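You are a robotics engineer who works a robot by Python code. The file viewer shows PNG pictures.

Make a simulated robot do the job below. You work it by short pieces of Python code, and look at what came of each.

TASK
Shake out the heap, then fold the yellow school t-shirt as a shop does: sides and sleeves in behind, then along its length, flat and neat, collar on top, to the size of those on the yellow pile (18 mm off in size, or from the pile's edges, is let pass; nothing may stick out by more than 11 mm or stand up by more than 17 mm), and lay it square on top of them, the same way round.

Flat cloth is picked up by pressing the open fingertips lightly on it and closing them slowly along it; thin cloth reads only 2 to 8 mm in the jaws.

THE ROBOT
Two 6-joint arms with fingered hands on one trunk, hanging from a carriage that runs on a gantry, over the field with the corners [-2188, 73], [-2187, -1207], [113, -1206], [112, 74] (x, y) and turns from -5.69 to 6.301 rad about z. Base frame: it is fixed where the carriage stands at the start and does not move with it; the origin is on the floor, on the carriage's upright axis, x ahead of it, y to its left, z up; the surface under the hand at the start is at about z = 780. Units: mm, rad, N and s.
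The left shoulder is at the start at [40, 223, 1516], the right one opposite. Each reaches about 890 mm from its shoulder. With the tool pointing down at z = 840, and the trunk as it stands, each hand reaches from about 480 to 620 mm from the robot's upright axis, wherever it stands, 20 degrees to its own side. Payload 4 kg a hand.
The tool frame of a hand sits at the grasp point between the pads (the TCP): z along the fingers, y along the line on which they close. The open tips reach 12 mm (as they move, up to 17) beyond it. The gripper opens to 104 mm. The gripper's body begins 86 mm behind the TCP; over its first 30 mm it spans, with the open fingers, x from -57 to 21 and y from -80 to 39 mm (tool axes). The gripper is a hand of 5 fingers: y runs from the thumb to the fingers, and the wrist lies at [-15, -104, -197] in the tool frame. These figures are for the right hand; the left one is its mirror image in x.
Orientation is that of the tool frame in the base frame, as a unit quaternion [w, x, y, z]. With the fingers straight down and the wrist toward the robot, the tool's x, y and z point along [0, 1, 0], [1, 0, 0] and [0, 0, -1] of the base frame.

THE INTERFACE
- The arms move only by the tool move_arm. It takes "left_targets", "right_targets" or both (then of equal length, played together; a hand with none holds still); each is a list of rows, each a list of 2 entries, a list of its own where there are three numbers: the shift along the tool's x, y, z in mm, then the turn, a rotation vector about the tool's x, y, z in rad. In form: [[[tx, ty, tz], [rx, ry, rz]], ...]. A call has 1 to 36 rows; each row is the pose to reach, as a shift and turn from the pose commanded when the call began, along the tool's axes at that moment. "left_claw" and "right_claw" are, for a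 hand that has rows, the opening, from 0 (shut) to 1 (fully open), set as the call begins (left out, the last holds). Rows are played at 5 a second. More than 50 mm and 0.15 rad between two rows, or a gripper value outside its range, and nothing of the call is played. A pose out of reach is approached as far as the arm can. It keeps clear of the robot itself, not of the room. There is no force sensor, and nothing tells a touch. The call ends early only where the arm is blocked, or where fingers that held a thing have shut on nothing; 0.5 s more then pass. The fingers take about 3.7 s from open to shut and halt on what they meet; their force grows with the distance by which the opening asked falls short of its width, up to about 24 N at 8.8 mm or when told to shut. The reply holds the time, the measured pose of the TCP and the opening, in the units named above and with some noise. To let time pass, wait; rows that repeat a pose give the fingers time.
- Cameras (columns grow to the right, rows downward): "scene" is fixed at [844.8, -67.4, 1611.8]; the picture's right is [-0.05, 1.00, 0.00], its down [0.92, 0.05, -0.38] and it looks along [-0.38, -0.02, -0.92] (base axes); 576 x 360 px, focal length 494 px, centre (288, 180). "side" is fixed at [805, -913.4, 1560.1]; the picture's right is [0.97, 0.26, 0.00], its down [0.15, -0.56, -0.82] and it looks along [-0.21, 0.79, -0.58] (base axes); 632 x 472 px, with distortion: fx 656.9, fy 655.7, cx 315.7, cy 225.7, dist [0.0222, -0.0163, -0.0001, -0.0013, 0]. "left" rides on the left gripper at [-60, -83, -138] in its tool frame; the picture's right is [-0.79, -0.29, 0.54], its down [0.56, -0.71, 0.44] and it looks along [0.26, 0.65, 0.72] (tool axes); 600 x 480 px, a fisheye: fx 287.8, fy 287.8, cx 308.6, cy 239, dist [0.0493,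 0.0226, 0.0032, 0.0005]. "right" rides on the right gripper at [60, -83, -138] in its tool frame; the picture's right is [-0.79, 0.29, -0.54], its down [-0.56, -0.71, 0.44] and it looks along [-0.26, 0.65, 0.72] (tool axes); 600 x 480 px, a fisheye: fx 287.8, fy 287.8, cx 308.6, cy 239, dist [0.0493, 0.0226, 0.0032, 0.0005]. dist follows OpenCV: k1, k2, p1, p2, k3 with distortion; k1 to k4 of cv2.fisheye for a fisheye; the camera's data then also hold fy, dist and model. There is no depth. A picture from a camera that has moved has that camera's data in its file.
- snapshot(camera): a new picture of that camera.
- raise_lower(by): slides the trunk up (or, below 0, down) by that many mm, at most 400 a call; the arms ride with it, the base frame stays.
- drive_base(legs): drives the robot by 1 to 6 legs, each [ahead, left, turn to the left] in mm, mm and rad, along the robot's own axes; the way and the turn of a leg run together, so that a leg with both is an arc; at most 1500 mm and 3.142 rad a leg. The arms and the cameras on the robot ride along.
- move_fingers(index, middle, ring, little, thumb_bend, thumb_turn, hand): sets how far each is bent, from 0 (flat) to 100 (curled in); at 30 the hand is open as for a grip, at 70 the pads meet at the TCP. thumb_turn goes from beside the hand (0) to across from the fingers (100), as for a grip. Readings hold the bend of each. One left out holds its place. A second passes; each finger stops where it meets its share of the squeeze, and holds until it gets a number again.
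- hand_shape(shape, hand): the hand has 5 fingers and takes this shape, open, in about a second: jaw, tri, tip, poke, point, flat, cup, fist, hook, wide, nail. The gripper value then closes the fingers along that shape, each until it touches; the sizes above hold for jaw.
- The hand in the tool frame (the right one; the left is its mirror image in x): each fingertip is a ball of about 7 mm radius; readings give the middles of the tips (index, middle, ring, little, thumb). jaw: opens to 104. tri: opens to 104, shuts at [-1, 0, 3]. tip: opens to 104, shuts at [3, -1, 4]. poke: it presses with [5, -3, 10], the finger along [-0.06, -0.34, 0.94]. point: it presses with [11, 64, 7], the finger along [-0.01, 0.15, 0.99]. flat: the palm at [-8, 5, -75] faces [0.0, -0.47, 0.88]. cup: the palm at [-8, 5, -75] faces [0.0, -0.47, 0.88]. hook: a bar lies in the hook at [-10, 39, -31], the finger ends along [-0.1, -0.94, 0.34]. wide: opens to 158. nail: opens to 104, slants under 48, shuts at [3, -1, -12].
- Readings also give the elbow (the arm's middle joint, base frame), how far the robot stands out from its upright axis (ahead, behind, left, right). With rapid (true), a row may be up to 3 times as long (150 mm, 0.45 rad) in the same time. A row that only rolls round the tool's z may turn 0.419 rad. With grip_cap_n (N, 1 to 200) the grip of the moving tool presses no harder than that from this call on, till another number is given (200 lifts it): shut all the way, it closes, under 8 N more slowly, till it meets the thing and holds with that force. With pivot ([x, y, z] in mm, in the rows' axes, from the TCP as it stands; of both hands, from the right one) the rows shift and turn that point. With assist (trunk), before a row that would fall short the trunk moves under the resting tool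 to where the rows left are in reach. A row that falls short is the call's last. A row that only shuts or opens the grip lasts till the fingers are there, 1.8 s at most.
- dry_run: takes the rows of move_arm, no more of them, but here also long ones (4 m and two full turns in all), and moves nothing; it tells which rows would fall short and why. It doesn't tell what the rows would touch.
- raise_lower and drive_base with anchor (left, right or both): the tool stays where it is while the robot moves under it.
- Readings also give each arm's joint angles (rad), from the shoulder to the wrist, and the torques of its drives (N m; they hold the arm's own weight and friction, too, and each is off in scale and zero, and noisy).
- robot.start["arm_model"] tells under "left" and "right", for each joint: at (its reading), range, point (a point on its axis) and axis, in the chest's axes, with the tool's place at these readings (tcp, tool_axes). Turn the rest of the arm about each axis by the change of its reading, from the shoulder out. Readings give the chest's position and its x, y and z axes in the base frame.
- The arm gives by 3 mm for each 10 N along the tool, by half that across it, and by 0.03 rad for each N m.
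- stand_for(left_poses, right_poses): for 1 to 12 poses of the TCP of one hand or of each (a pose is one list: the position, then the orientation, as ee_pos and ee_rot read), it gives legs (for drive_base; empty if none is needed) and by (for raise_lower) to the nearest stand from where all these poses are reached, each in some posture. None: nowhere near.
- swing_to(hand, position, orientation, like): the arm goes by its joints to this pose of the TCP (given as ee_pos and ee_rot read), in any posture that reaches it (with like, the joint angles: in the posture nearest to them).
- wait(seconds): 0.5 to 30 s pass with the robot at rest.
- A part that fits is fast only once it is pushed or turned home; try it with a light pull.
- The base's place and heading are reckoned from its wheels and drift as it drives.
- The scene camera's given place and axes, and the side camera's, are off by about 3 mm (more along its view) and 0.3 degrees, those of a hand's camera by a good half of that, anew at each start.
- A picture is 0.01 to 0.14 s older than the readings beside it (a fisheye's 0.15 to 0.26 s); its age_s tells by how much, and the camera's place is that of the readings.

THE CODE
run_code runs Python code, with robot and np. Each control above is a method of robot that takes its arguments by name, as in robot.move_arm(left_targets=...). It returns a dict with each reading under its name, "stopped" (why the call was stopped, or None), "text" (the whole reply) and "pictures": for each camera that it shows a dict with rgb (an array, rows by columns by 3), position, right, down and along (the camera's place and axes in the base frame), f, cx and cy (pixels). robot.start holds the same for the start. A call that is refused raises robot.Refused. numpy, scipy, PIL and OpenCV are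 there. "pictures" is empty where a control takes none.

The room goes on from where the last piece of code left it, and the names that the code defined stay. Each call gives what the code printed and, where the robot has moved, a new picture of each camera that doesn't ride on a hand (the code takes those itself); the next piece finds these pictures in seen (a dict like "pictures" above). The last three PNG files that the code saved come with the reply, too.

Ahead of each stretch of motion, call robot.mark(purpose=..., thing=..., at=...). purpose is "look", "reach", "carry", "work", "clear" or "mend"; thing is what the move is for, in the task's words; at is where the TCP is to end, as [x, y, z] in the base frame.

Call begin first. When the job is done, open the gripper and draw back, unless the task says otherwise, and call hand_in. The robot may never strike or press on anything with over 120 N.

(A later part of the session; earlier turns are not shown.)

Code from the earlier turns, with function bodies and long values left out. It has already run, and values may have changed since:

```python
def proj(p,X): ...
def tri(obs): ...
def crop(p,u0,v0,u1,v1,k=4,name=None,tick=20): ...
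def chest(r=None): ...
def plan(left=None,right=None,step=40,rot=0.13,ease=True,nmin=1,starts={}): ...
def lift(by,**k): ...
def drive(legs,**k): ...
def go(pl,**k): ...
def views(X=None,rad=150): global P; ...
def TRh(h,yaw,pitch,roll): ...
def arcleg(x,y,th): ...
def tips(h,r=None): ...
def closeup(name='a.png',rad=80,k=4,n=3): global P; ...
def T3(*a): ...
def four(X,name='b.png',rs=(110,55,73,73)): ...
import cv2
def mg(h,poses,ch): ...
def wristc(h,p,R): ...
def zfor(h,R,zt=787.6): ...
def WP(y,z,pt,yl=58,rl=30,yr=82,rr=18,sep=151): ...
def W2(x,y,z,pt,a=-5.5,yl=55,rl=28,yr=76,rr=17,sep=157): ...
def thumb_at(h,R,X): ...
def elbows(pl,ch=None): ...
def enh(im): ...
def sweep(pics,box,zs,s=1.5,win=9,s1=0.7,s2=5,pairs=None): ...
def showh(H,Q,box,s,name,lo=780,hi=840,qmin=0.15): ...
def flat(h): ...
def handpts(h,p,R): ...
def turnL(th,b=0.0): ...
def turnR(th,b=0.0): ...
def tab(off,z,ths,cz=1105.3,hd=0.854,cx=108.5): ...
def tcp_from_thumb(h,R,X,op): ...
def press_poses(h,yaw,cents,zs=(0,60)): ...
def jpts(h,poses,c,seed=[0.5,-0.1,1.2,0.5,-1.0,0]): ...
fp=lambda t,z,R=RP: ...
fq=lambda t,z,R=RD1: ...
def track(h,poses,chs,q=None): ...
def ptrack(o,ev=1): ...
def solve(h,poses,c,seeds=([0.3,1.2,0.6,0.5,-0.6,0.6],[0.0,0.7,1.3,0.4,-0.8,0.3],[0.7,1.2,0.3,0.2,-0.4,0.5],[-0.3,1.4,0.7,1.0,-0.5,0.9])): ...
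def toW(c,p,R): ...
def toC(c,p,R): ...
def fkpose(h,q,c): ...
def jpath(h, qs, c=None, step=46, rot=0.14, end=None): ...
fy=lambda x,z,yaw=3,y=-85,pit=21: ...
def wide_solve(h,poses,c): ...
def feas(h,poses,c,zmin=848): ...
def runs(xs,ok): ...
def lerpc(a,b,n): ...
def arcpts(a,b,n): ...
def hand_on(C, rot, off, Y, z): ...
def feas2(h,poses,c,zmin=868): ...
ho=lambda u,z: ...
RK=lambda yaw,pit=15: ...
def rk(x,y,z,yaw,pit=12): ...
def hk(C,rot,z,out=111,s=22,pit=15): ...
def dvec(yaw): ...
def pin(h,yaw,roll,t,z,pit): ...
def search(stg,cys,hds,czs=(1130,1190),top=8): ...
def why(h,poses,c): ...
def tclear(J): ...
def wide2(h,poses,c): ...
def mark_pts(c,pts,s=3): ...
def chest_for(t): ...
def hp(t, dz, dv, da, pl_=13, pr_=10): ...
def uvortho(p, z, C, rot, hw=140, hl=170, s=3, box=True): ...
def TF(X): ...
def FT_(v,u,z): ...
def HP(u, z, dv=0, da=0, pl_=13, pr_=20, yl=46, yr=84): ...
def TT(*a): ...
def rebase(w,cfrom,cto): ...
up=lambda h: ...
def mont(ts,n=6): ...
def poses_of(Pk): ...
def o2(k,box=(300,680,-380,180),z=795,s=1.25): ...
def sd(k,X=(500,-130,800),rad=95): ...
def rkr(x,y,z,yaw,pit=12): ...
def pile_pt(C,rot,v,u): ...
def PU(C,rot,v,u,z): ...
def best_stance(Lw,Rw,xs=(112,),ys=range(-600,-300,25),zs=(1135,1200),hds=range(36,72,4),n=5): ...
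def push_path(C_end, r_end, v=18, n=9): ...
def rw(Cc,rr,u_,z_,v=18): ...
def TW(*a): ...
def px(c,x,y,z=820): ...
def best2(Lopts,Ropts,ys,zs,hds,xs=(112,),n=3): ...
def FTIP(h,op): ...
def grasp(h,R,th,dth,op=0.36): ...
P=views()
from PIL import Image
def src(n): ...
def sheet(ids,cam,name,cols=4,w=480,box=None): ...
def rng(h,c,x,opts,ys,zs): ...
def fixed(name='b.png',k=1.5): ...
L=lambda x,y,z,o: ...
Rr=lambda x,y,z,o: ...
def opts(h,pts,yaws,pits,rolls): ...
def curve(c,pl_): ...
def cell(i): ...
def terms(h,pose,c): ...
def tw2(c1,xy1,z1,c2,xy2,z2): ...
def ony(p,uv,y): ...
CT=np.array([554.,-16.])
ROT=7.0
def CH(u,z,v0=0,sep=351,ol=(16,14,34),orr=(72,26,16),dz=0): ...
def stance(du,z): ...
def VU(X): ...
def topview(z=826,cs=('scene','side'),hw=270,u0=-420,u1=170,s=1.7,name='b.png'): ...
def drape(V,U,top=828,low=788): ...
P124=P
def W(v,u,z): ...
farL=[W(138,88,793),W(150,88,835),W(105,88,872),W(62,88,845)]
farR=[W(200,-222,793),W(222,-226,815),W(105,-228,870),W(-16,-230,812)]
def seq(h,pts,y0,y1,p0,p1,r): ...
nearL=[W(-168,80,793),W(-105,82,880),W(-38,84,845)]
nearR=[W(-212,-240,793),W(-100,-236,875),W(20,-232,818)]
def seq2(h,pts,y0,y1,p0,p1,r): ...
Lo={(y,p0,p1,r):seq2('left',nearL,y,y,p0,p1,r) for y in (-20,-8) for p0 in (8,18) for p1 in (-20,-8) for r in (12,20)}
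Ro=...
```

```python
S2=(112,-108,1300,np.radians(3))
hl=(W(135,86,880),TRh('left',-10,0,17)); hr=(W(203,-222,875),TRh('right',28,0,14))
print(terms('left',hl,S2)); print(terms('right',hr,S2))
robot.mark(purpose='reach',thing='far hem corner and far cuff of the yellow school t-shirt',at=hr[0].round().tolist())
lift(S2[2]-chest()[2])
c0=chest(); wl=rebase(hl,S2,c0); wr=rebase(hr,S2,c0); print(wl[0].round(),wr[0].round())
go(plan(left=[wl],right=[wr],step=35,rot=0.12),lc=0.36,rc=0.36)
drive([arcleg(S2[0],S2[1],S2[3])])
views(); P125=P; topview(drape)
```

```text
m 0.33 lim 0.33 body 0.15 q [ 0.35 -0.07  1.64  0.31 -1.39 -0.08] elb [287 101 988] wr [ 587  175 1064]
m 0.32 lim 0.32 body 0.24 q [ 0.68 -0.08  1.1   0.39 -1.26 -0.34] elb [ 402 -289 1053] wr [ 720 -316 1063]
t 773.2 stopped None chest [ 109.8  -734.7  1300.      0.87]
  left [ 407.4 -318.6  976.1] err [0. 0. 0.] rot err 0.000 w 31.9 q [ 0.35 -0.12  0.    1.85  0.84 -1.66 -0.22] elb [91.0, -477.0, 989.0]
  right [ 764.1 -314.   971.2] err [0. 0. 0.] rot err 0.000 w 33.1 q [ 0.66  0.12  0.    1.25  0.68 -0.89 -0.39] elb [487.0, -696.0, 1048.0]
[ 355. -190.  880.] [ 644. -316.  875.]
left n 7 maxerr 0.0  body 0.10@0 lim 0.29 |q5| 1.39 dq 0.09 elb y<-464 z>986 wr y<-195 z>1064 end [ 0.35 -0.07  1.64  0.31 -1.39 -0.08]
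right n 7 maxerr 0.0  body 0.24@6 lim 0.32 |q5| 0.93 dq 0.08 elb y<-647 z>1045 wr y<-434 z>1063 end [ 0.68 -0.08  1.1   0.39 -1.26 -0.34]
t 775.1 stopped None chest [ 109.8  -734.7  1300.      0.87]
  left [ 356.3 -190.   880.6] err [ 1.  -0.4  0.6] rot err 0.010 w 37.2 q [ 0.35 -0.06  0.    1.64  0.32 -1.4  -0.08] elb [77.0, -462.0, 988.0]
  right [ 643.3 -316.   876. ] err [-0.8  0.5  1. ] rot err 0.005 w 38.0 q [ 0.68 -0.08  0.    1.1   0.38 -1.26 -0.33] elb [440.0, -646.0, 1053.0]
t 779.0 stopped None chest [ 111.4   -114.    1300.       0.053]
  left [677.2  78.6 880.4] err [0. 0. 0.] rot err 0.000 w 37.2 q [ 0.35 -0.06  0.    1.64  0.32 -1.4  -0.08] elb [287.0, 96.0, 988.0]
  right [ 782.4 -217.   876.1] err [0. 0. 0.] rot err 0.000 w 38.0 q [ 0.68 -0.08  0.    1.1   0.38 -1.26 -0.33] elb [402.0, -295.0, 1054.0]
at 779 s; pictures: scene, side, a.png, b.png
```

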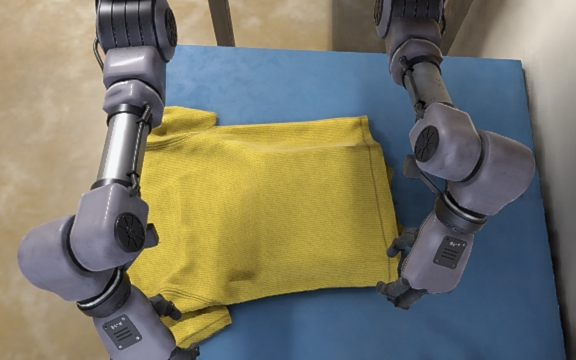

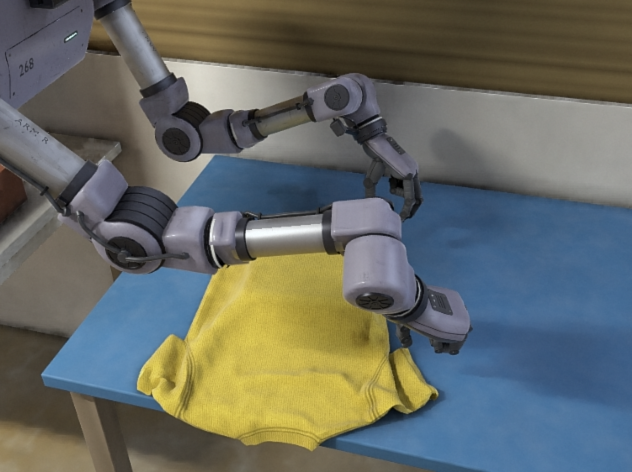

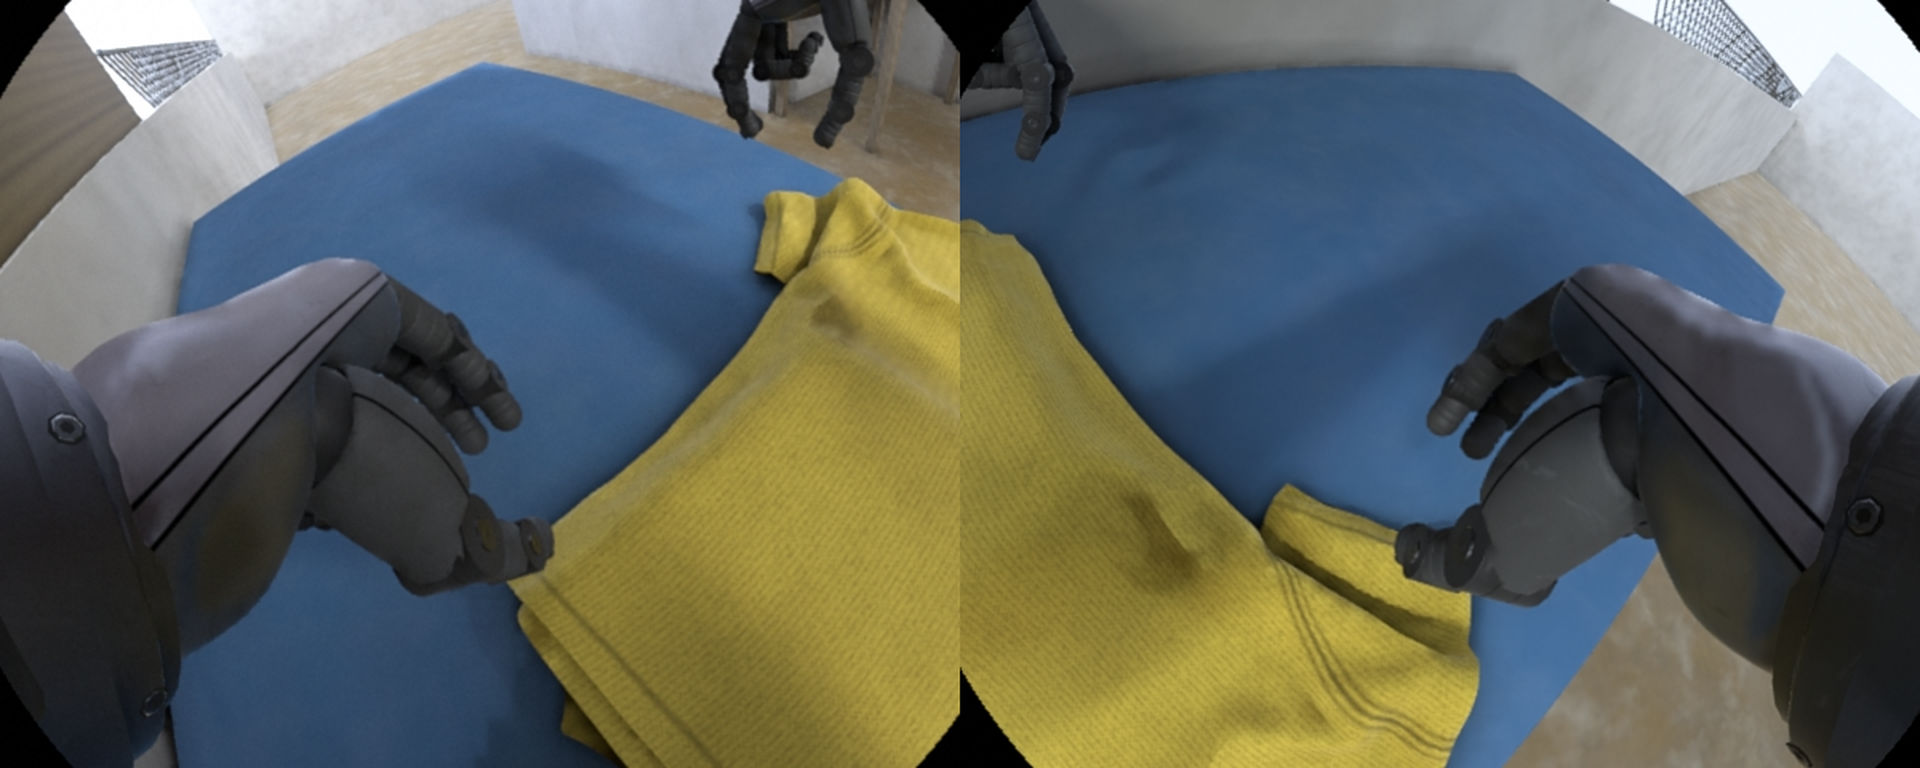

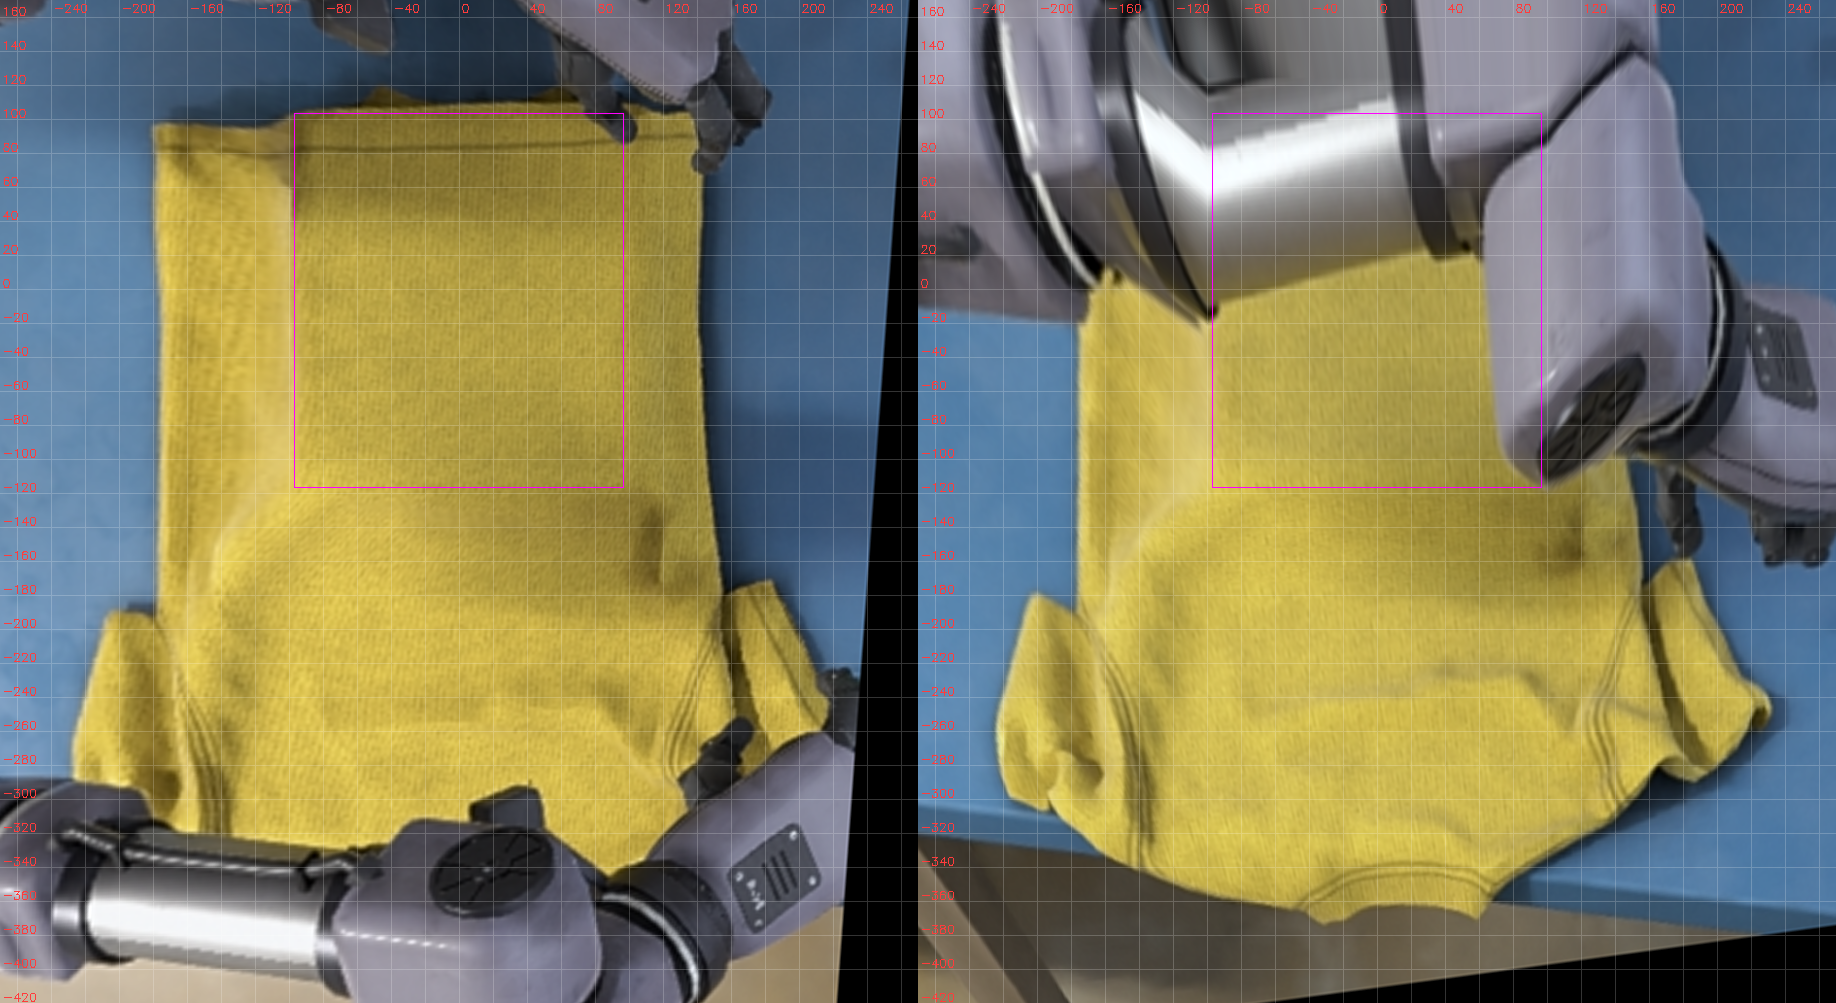

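```python
def marked(c,pts,X,rad=45,k=8):
    p=P[c]; u,v=proj(p,np.array(X,float)); H,Wd=p['rgb'].shape[:2]
    u0=int(np.clip(u-rad,0,Wd-2*rad)); v0=int(np.clip(v-rad,0,H-2*rad)); im=crop(p,u0,v0,u0+2*rad,v0+2*rad,k)
    for q in pts:
        a,b=proj(p,np.array(q,float)); cv2.circle(im,(int((a-u0+.5)*k),int((b-v0+.5)*k)),5,(255,0,0),-1)
    return im
tl,tr=tips('left'),tips('right')
Image.fromarray(np.vstack([np.hstack([marked('scene',tl,tl.mean(0),38),marked('side',tl,tl.mean(0),38),marked('right',tl,tl.mean(0),38)]),np.hstack([marked('scene',tr,tr.mean(0),38),marked('side',tr,tr.mean(0),38),marked('left',tr,tr.mean(0),38)])])).save('a.png')
Image.fromarray(np.hstack([crop(P['left'],290,270,440,480,5),crop(P['right'],150,260,350,470,5)])).save('b.png')
P_=P; P=P124
for nm,a in [('cuff low',(('scene',232,323),('side',407,349))),('cuff top',(('scene',173,358),('side',436,395))),('hem far',(('scene',398,282),('side',385,239)))]:
    X,e=tri([((P124 if c=='scene' else (P125 if 'cuff' in nm else P124))[c],(u,v)) for c,u,v in a]); print(nm,X.round(),VU(X),np.round(e,1))
P=P_
```

```text
cuff low [ 758. -161.  795.] [ 184.6 -168.9  795.4] [1. 1.]
cuff top [ 814. -247.  800.] [ 229.6 -260.6  800.2] [2.2 2.2]
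hem far [679. 103. 808.] [138.2 103.1 808.2] [4. 4.]
at 779 s; pictures: a.png, b.png
```

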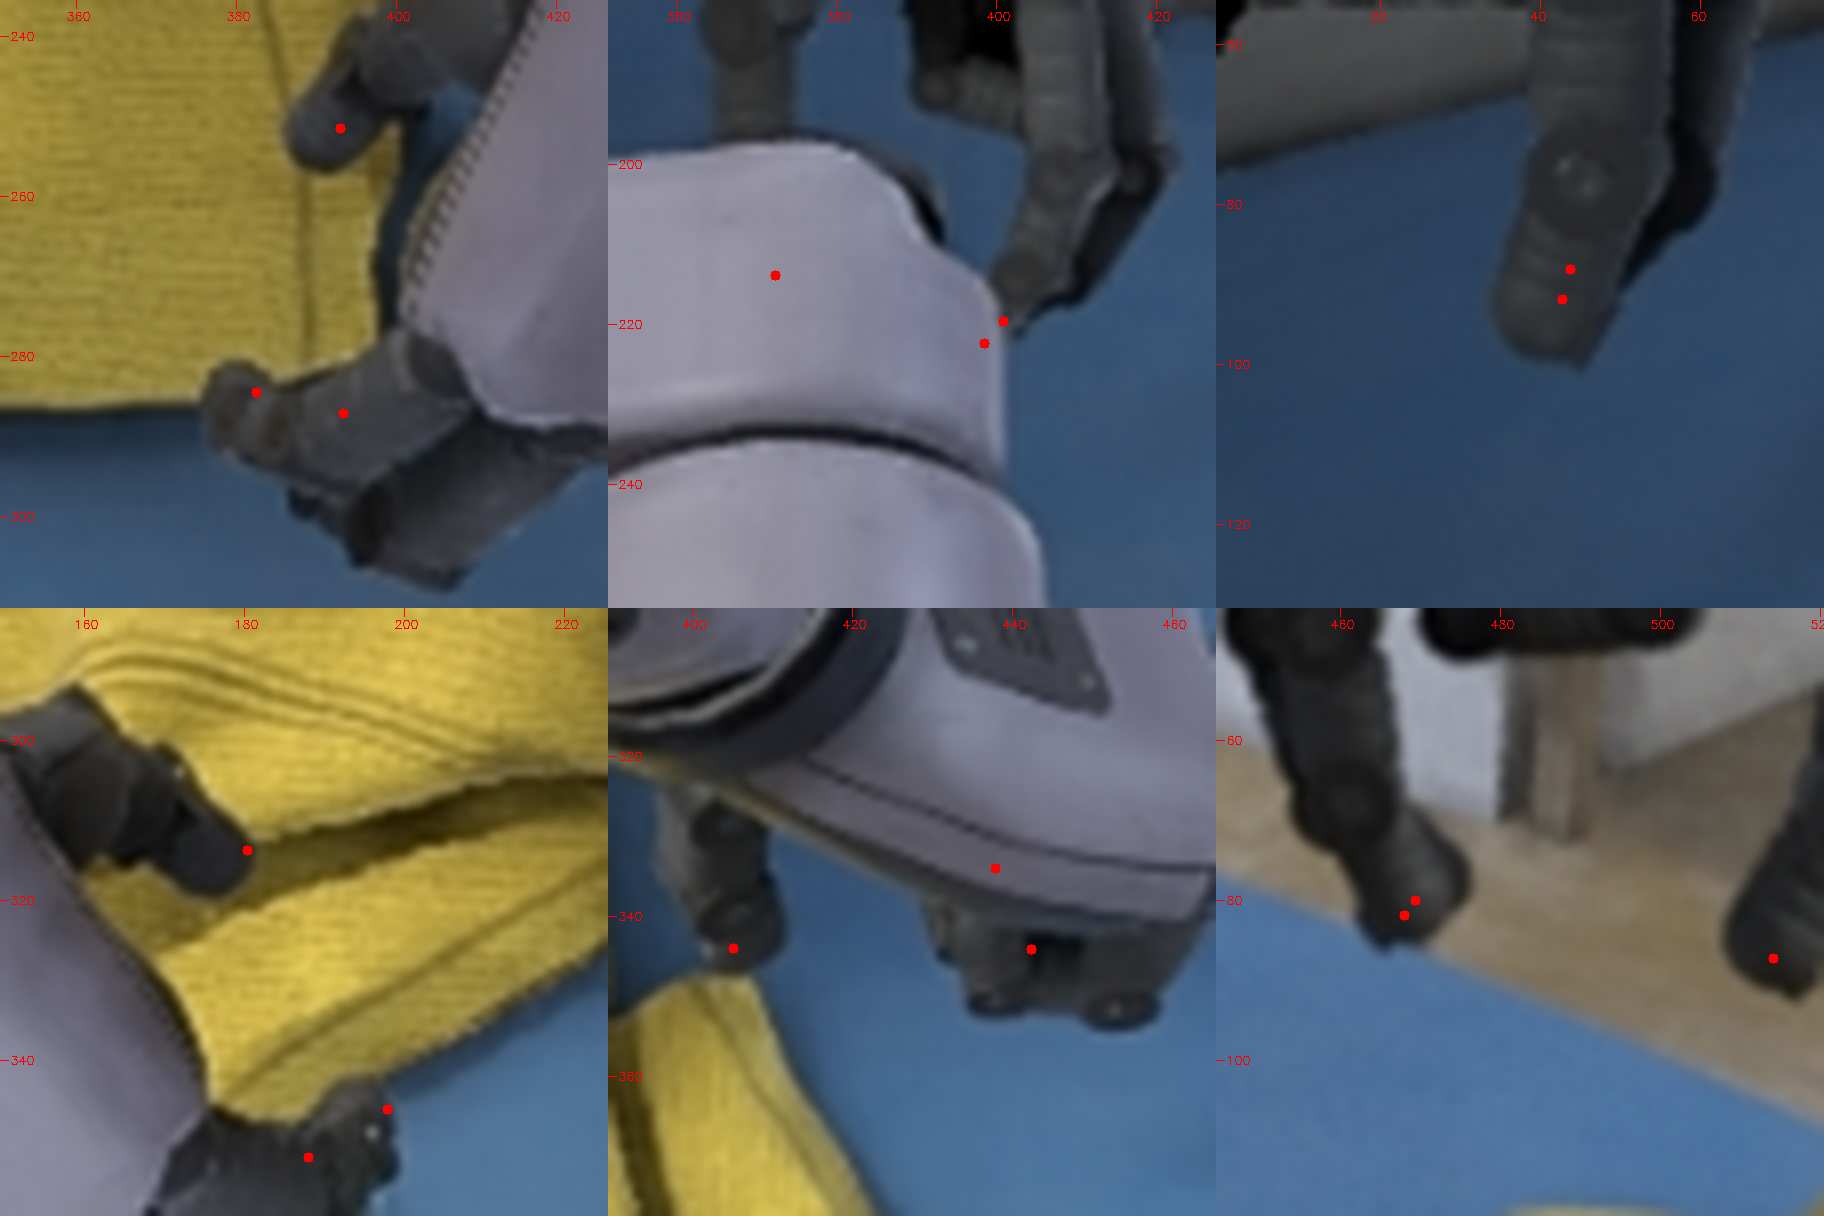

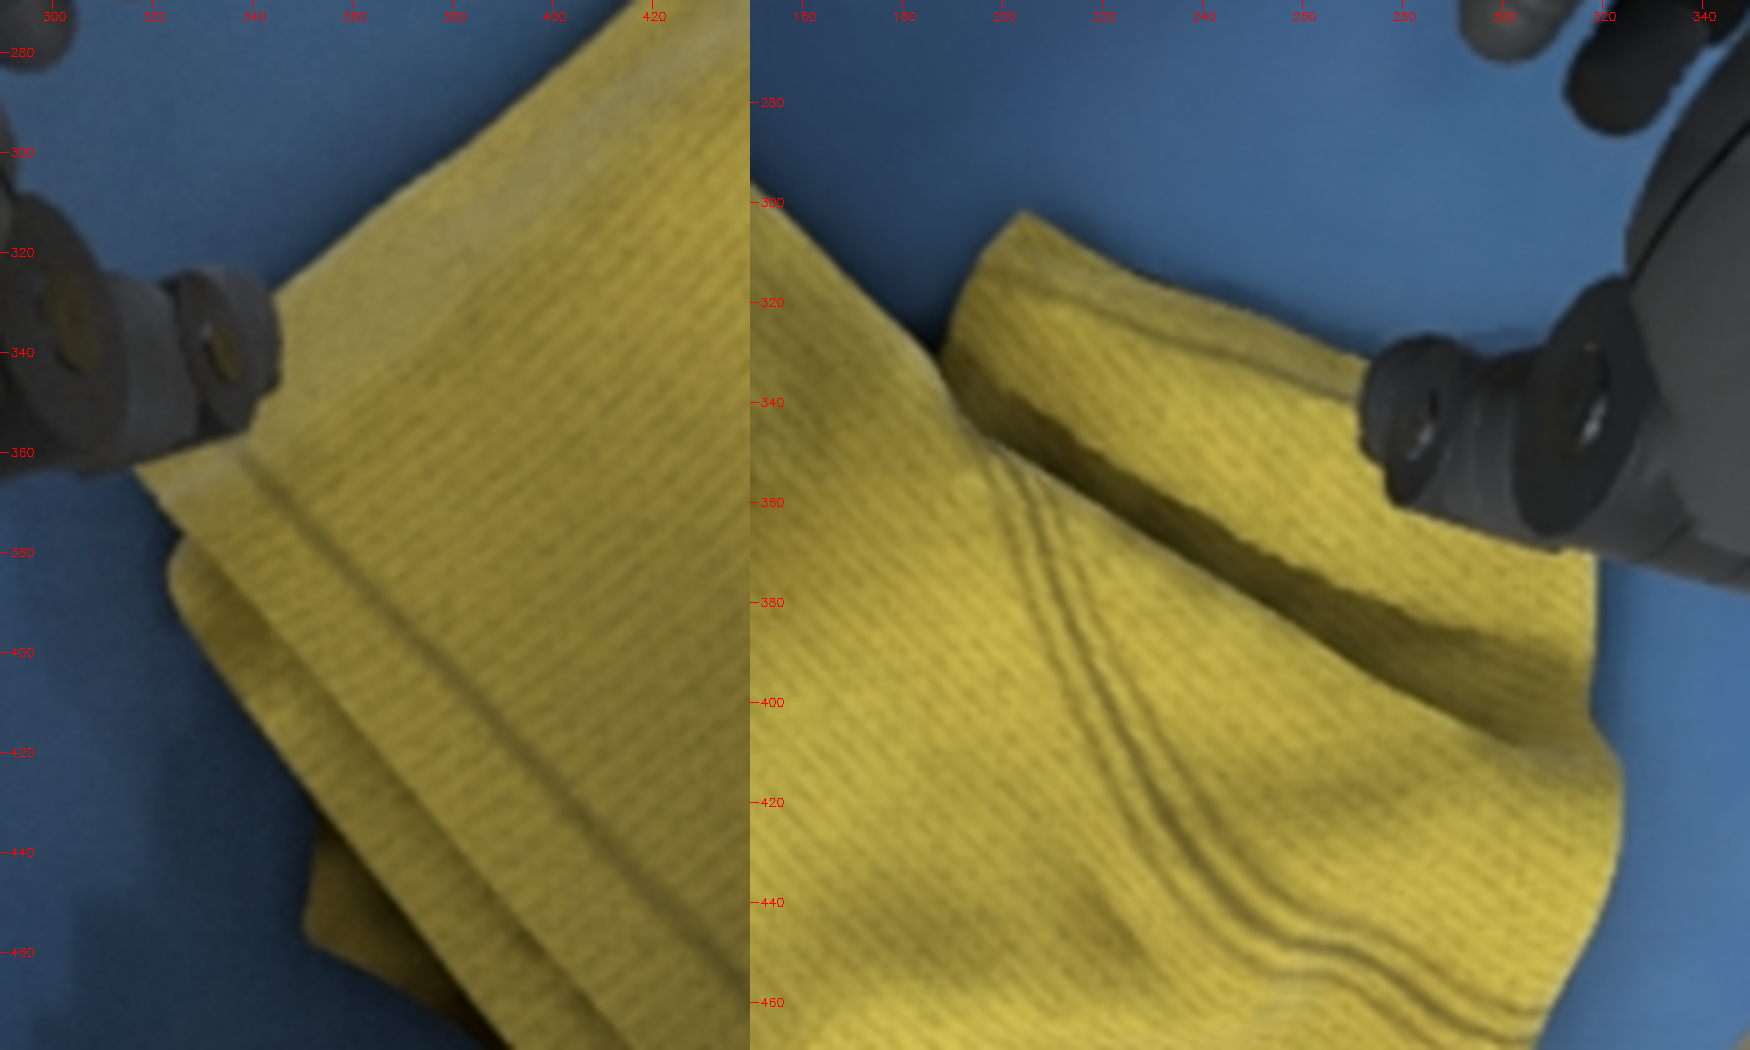

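```python
def tipsVU(h): return np.array([VU(t) for t in tips(h)])
RL=TRh('left',-6,-18,17); RR=TRh('right',30,0,13)
gL=grasp('left',RL,W(117,89,804.5),W(126,88,799.5)-W(117,89,804.5),0.26)
gR=grasp('right',RR,W(179,-229,789.8),W(186,-226,789.3)-W(179,-229,789.8),0.34)
for h,g,op in (('left',gL,0.26),('right',gR,0.34)):
    print(h,[VU(q).tolist() for q in FTIP(h,op)@g[0][1].T+g[0][0]],[VU(q).tolist() for q in FTIP(h,0)@g[1][1].T+g[1][0]]); print(terms(h,g[0],chest()))
pl=plan(left=[(gL[0][0]+[3,0,32],RL),gL[0]],right=[(gR[0][0]+[1,0,32],RR),gR[0]],step=18,rot=0.09)
go(pl,lc=0.26,rc=0.34)
print(tipsVU('left'),tipsVU('right'))
P126=closeup('b.png')
```

```text
left [[154.0, 71.8, 792.9], [156.5, 89.7, 788.0], [117.0, 89.0, 804.5]] [[137.9, 76.5, 796.3], [140.4, 94.5, 791.3], [126.0, 88.0, 799.5]]
m 0.33 lim 0.33 body 0.19 q [ 0.51 -0.07  1.19  0.22 -1.39  0.  ] elb [ 335   96 1015] wr [ 646  161 1008]
right [[221.6, -201.6, 790.5], [228.7, -218.6, 786.6], [179.0, -229.0, 789.8]] [[196.0, -212.5, 790.0], [203.2, -229.4, 786.1], [186.0, -226.0, 789.3]]
m 0.32 lim 0.32 body 0.26 q [ 0.73 -0.08  0.76  0.44 -1.   -0.5 ] elb [ 413 -294 1065] wr [ 721 -313  982]
left n 7 maxerr 0.0  body 0.15@0 lim 0.32 |q5| 1.39 dq 0.10 elb y<96 z>991 wr y<169 z>1008 end [ 0.51 -0.07  1.19  0.22 -1.39  0.  ]
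right n 7 maxerr 0.0  body 0.24@2 lim 0.32 |q5| 1.00 dq 0.07 elb y<-292 z>1054 wr y<-313 z>982 end [ 0.73 -0.08  0.76  0.44 -1.   -0.5 ]
t 780.9 stopped None chest [ 111.7   -113.6   1300.1      0.053]
  left [681.   85.9 801.5] err [0.8 0.6 0.6] rot err 0.006 w 25.5 q [ 0.52 -0.07  0.    1.18  0.22 -1.39  0.  ] elb [336.0, 96.0, 1016.0]
  right [ 782.7 -209.   793.9] err [1.  0.5 1. ] rot err 0.003 w 36.5 q [ 0.73 -0.08  0.    0.76  0.44 -1.   -0.5 ] elb [413.0, -293.0, 1065.0]
[[154.9  73.5 793.3]
 [157.   90.2 788.9]
 [118.5  89.8 804.9]] [[ 222.7 -201.2  791.9]
 [ 229.1 -218.6  789. ]
 [ 180.4 -228.8  790.1]]
at 781 s; pictures: scene, side, b.png
```

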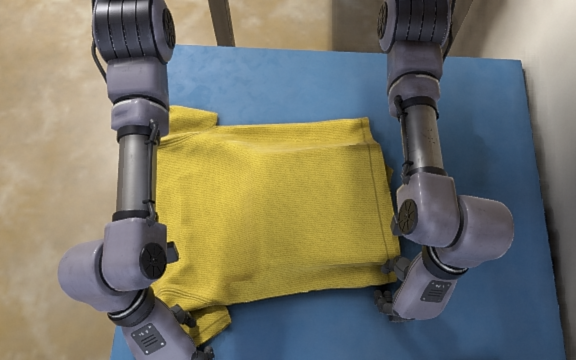

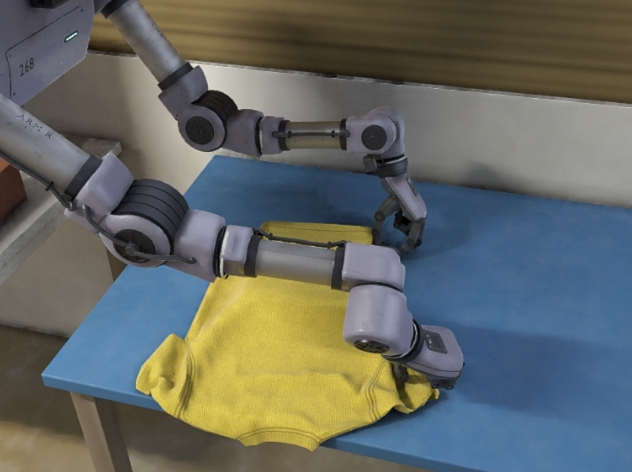

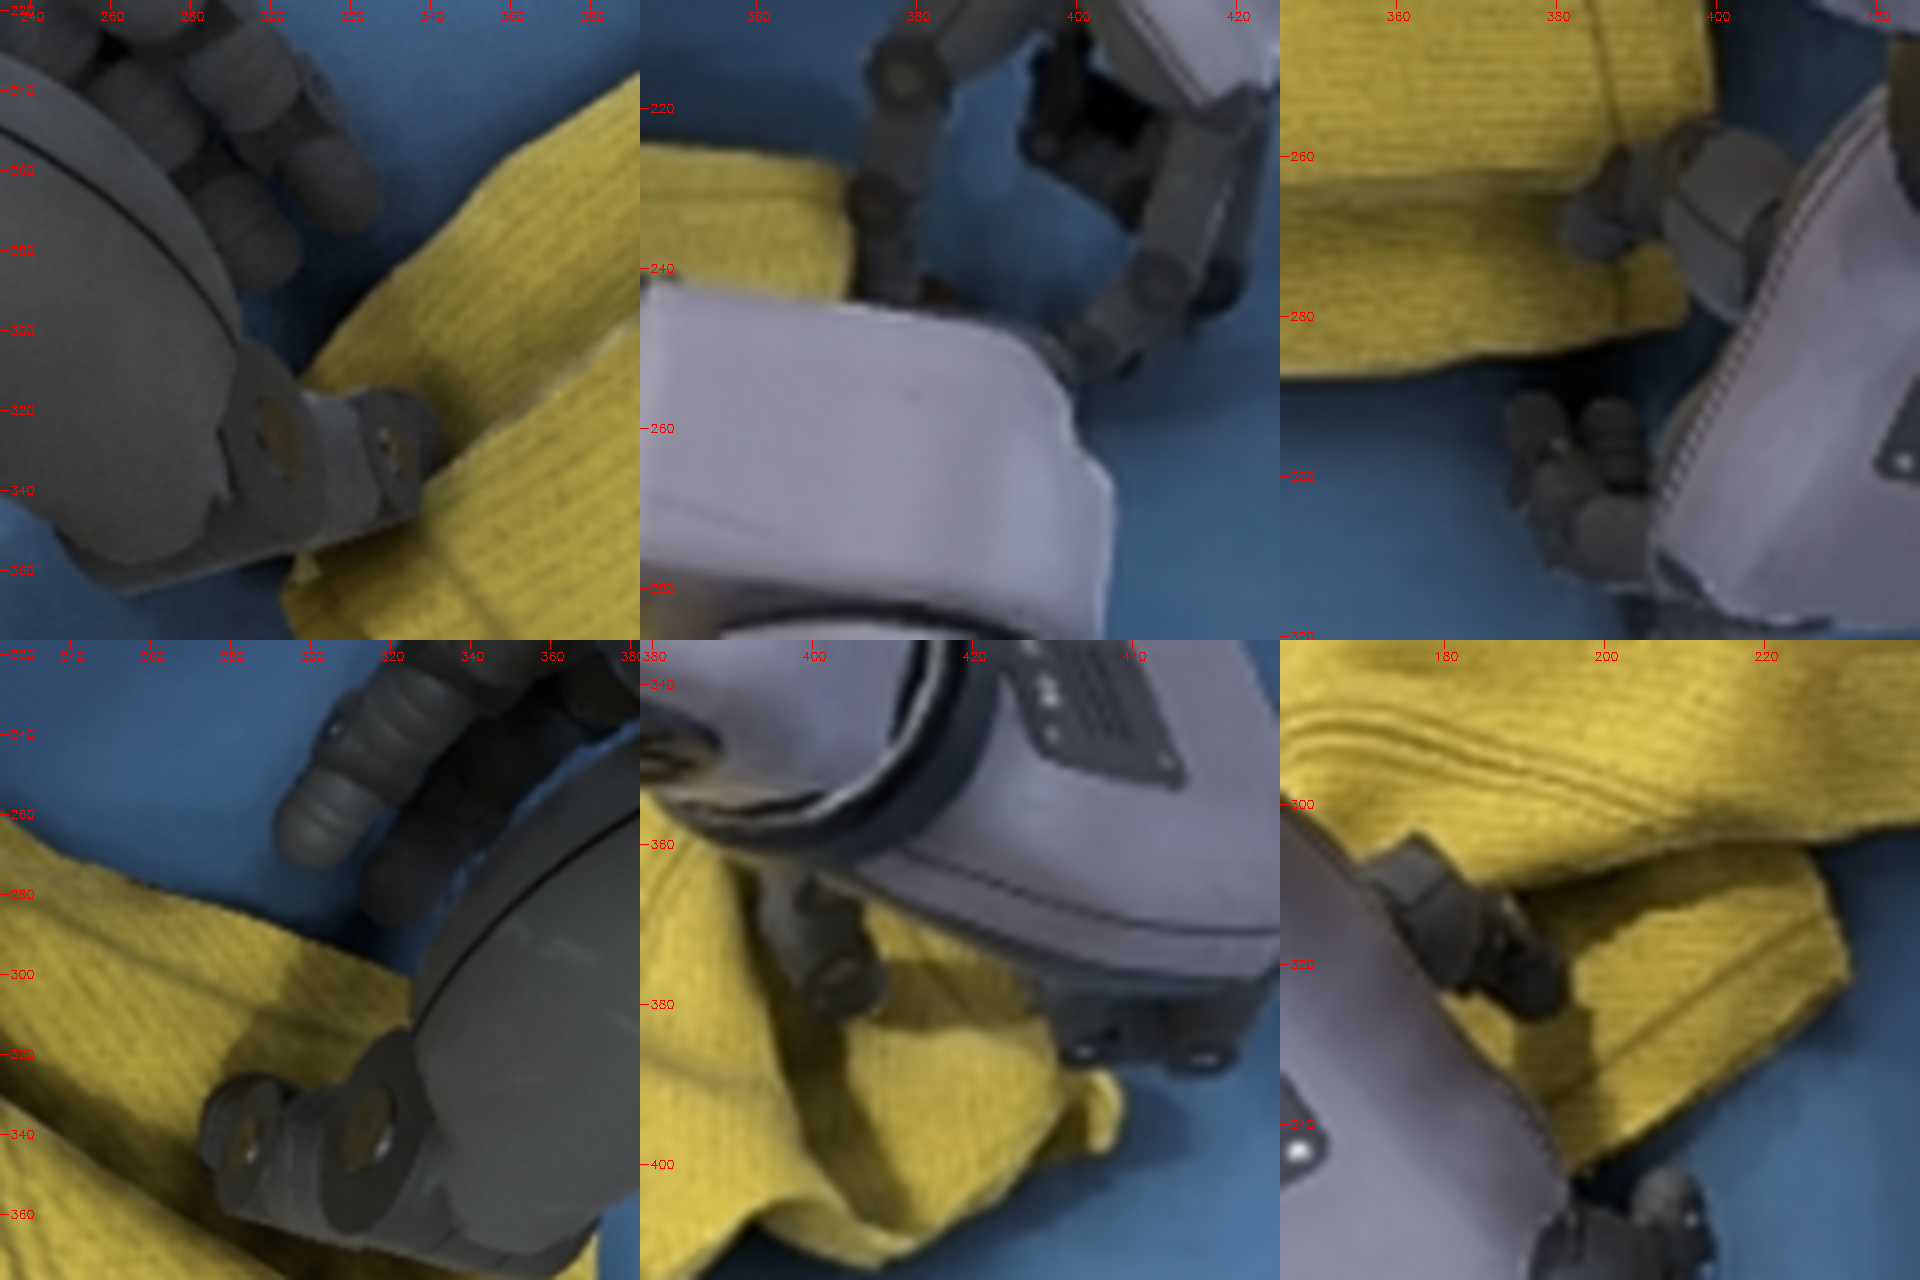

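```python
def byF(h,R,f,op):
    F=FTIP(h,op); return (np.array(f,float)-R@((F[0]+F[1])/2),R)
RS=TRh('left',0,-36,14)
up=byF('left',TRh('left',-3,-27,16),W(160,82,818),0.42)
A_=byF('left',RS,W(153,84,791.5),0.6); B_=byF('left',RS,W(128,84,791.5),0.6); C_=byF('left',RS,W(131,84,818),0.6); D_=byF('left',RS,W(133,84,823),0.0)
for q,op in ((up,0.42),(A_,0.6),(B_,0.6),(C_,0.6),(D_,0)):
    print([VU(t).tolist() for t in FTIP('left',op)@q[1].T+q[0]],handpts('left',*q)[:,2].min().round(),terms('left',q,chest()))
```

```text
[[159.5, 72.9, 820.2], [160.5, 91.1, 815.8], [109.4, 90.3, 845.5]] 856.0 m 0.31 lim 0.31 body 0.21 q [ 0.61 -0.09  1.14  0.16 -1.57  0.1 ] elb [ 363   92 1037] wr [ 674  156 1048]
[[153.1, 74.8, 793.2], [152.9, 93.2, 789.8], [91.9, 90.9, 837.7]] 833.0 m 0.30 lim 0.30 body 0.23 q [ 0.69 -0.1   0.94  0.12 -1.6   0.16] elb [ 382   91 1055] wr [ 693  148 1031]
[[128.1, 74.8, 793.2], [127.9, 93.2, 789.8], [66.9, 90.9, 837.7]] 833.0 m 0.29 lim 0.29 body 0.18 q [ 0.59 -0.11  1.11  0.1  -1.67  0.16] elb [ 357   85 1033] wr [ 668  145 1031]
[[131.1, 74.8, 819.7], [130.9, 93.2, 816.3], [69.9, 90.9, 864.2]] 859.0 m 0.26 lim 0.26 body 0.18 q [ 0.6  -0.11  1.17  0.1  -1.74  0.17] elb [ 361   85 1036] wr [ 671  146 1057]
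[[133.1, 74.8, 824.7], [132.9, 93.2, 821.3], [122.0, 84.7, 832.5]] 846.0 m 0.30 lim 0.30 body 0.23 q [ 0.71 -0.1   0.95  0.12 -1.62  0.17] elb [ 387   89 1059] wr [ 699  146 1044]
at 781 s; pictures: none, as the robot has not moved
```

```python
A_=byF('left',RS,W(154,82,791.5),0.6); B_=byF('left',RS,W(128,82,791.5),0.6); C_=byF('left',RS,W(131,82,817),0.6)
robot.mark(purpose='reach',thing='far hem corner of the yellow school t-shirt',at=C_[0].round().tolist())
go(plan(left=[up,(A_[0]+[2,0,14],RS),A_],step=12,rot=0.07),lc=0.6)
go(plan(left=[B_,C_],step=9))
print(tipsVU('left'))
P127=closeup('b.png')
```

```text
left n 8 maxerr 0.0  body 0.19@0 lim 0.30 |q5| 1.42 dq 0.07 elb y<95 z>1017 wr y<161 z>1015 end [ 0.69 -0.1   0.93  0.12 -1.59  0.16]
t 782.9 stopped None chest [ 111.5   -113.7   1300.       0.053]
  left [668.7  84.2 817.3] err [ 0.2 -0.1 -0.2] rot err 0.004 w 62.3 q [ 0.7  -0.1   0.    0.93  0.12 -1.59  0.16] elb [383.0, 88.9, 1056.0]
  right [ 782.5 -209.6  794.5] err [ 0.8 -0.1  1.6] rot err 0.005 w 36.1 q [ 0.73 -0.08  0.    0.77  0.44 -1.   -0.5 ] elb [413.0, -293.0, 1065.0]
left n 7 maxerr 0.0  body 0.17@4 lim 0.27 |q5| 1.61 dq 0.06 elb y<89 z>1033 wr y<146 z>1031 end [ 0.6  -0.11  1.16  0.1  -1.74  0.18]
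t 784.7 stopped None chest [ 111.5   -113.8   1300.       0.053]
  left [645.7  82.  843.4] err [0.  0.5 0.4] rot err 0.002 w 62.3 q [ 0.6  -0.12  0.    1.17  0.1  -1.74  0.17] elb [361.0, 83.0, 1036.0]
  right [ 782.5 -209.7  794.5] err [ 0.8 -0.2  1.6] rot err 0.005 w 36.1 q [ 0.73 -0.08  0.    0.77  0.44 -1.   -0.5 ] elb [413.0, -293.0, 1065.0]
[[131.6  72.4 819.5]
 [131.1  91.1 816.3]
 [ 69.6  89.4 863.7]]
at 785 s; pictures: scene, side, b.png
```

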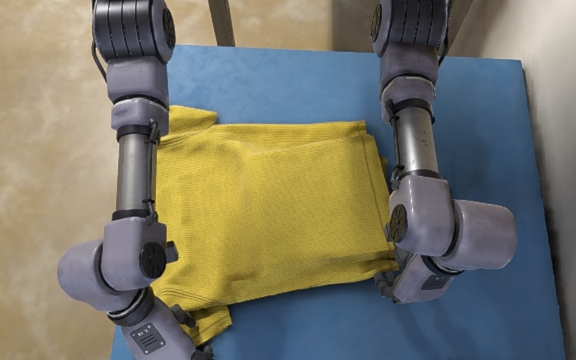

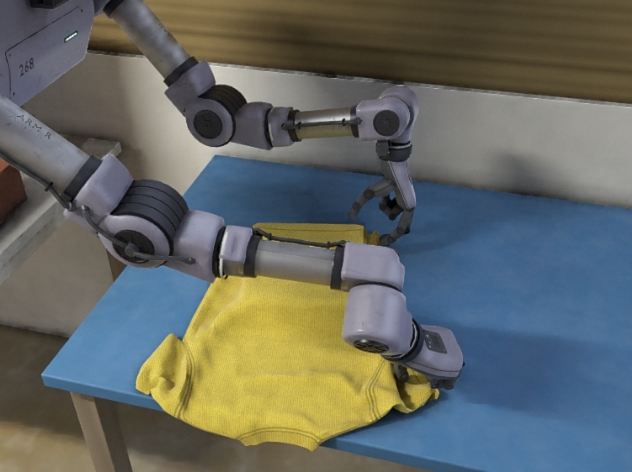

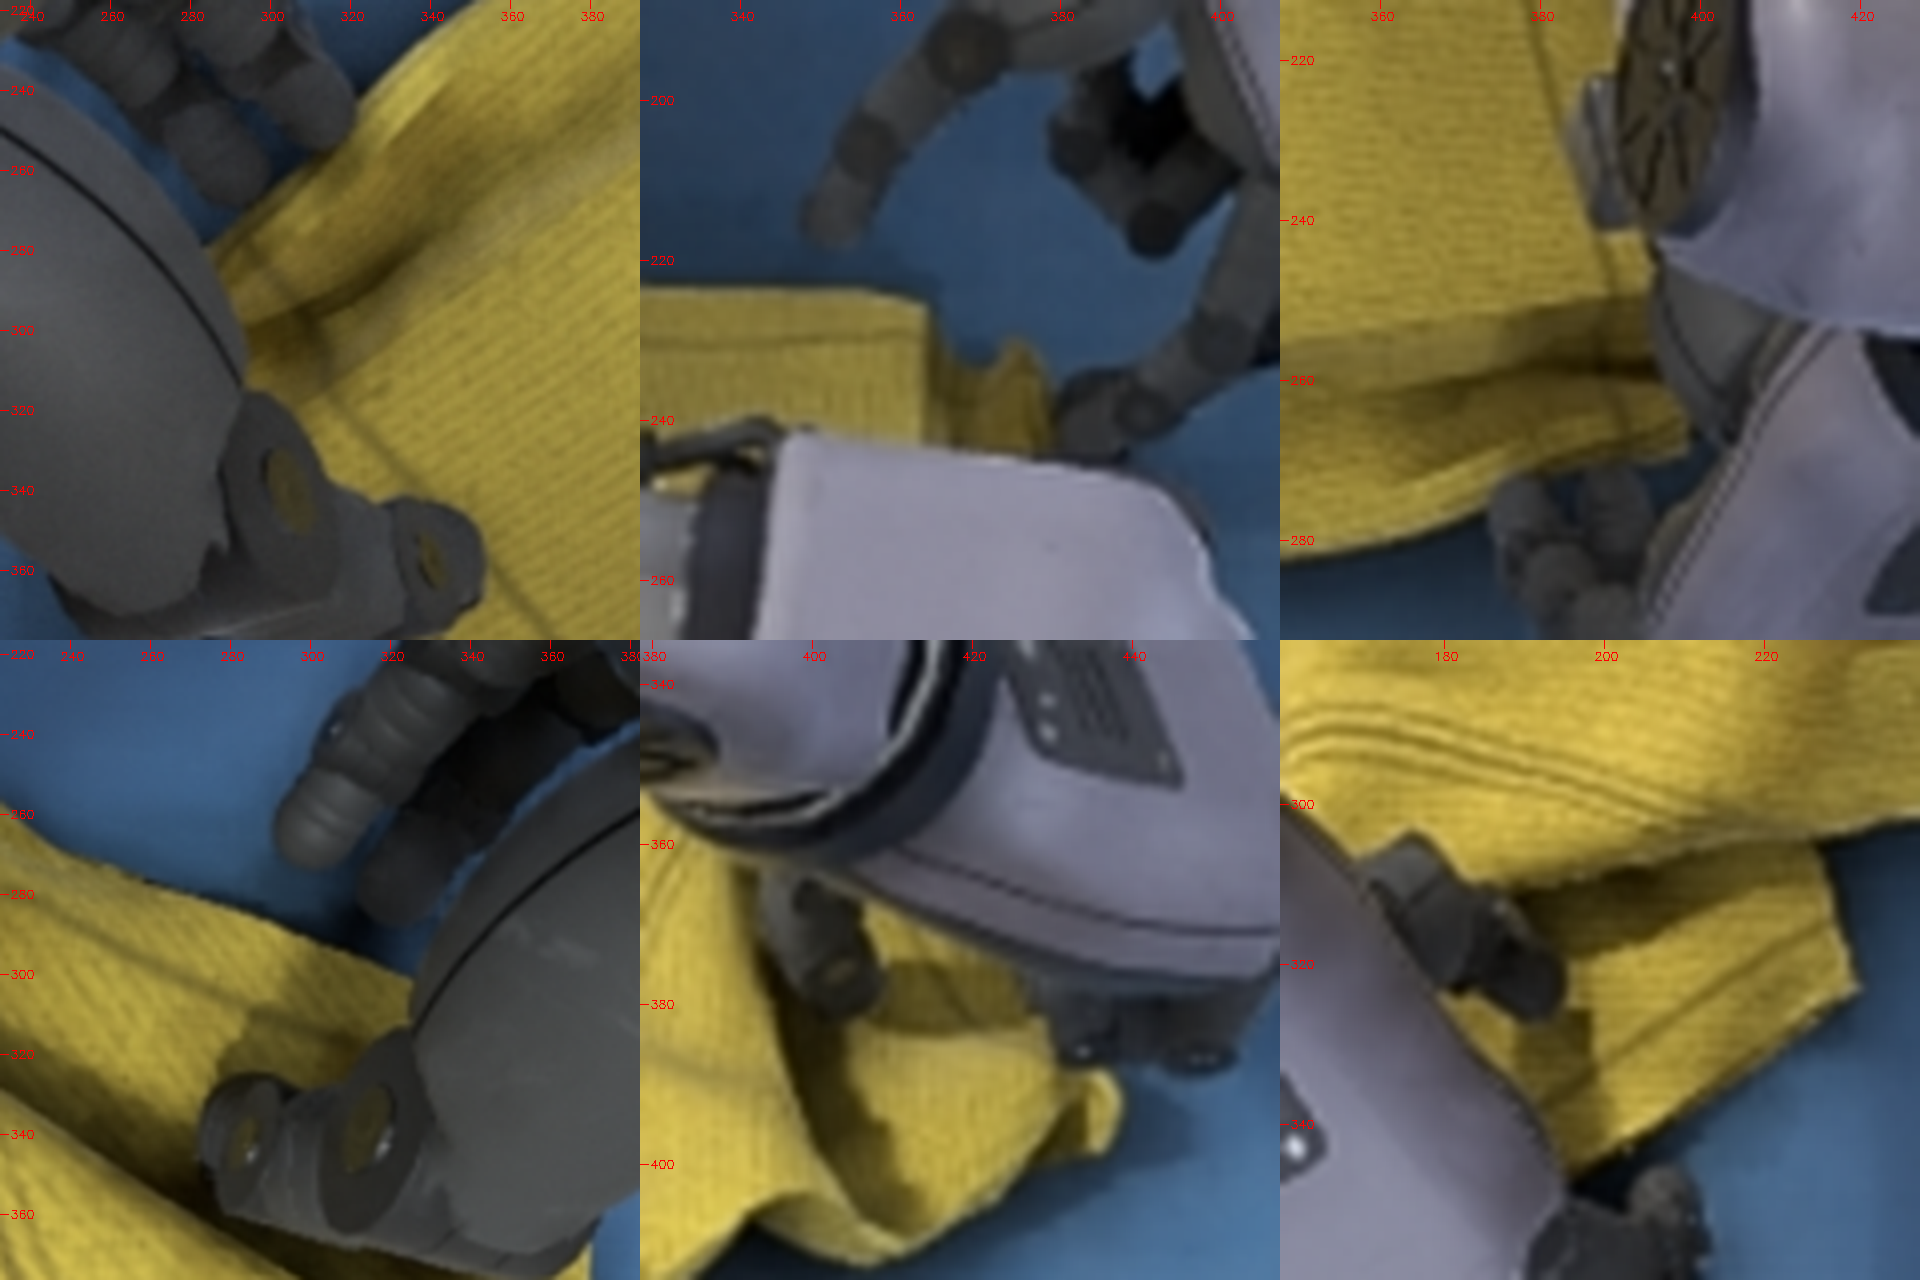

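```python
views(); P127=P; topview(drape)
Image.fromarray(np.hstack([crop(P125['scene'],330,100,430,310,5),crop(P['scene'],330,100,430,310,5),crop(P['left'],260,190,450,400,5)])).save('c.png')
```

```text
at 785 s; pictures: a.png, b.png, c.png
```

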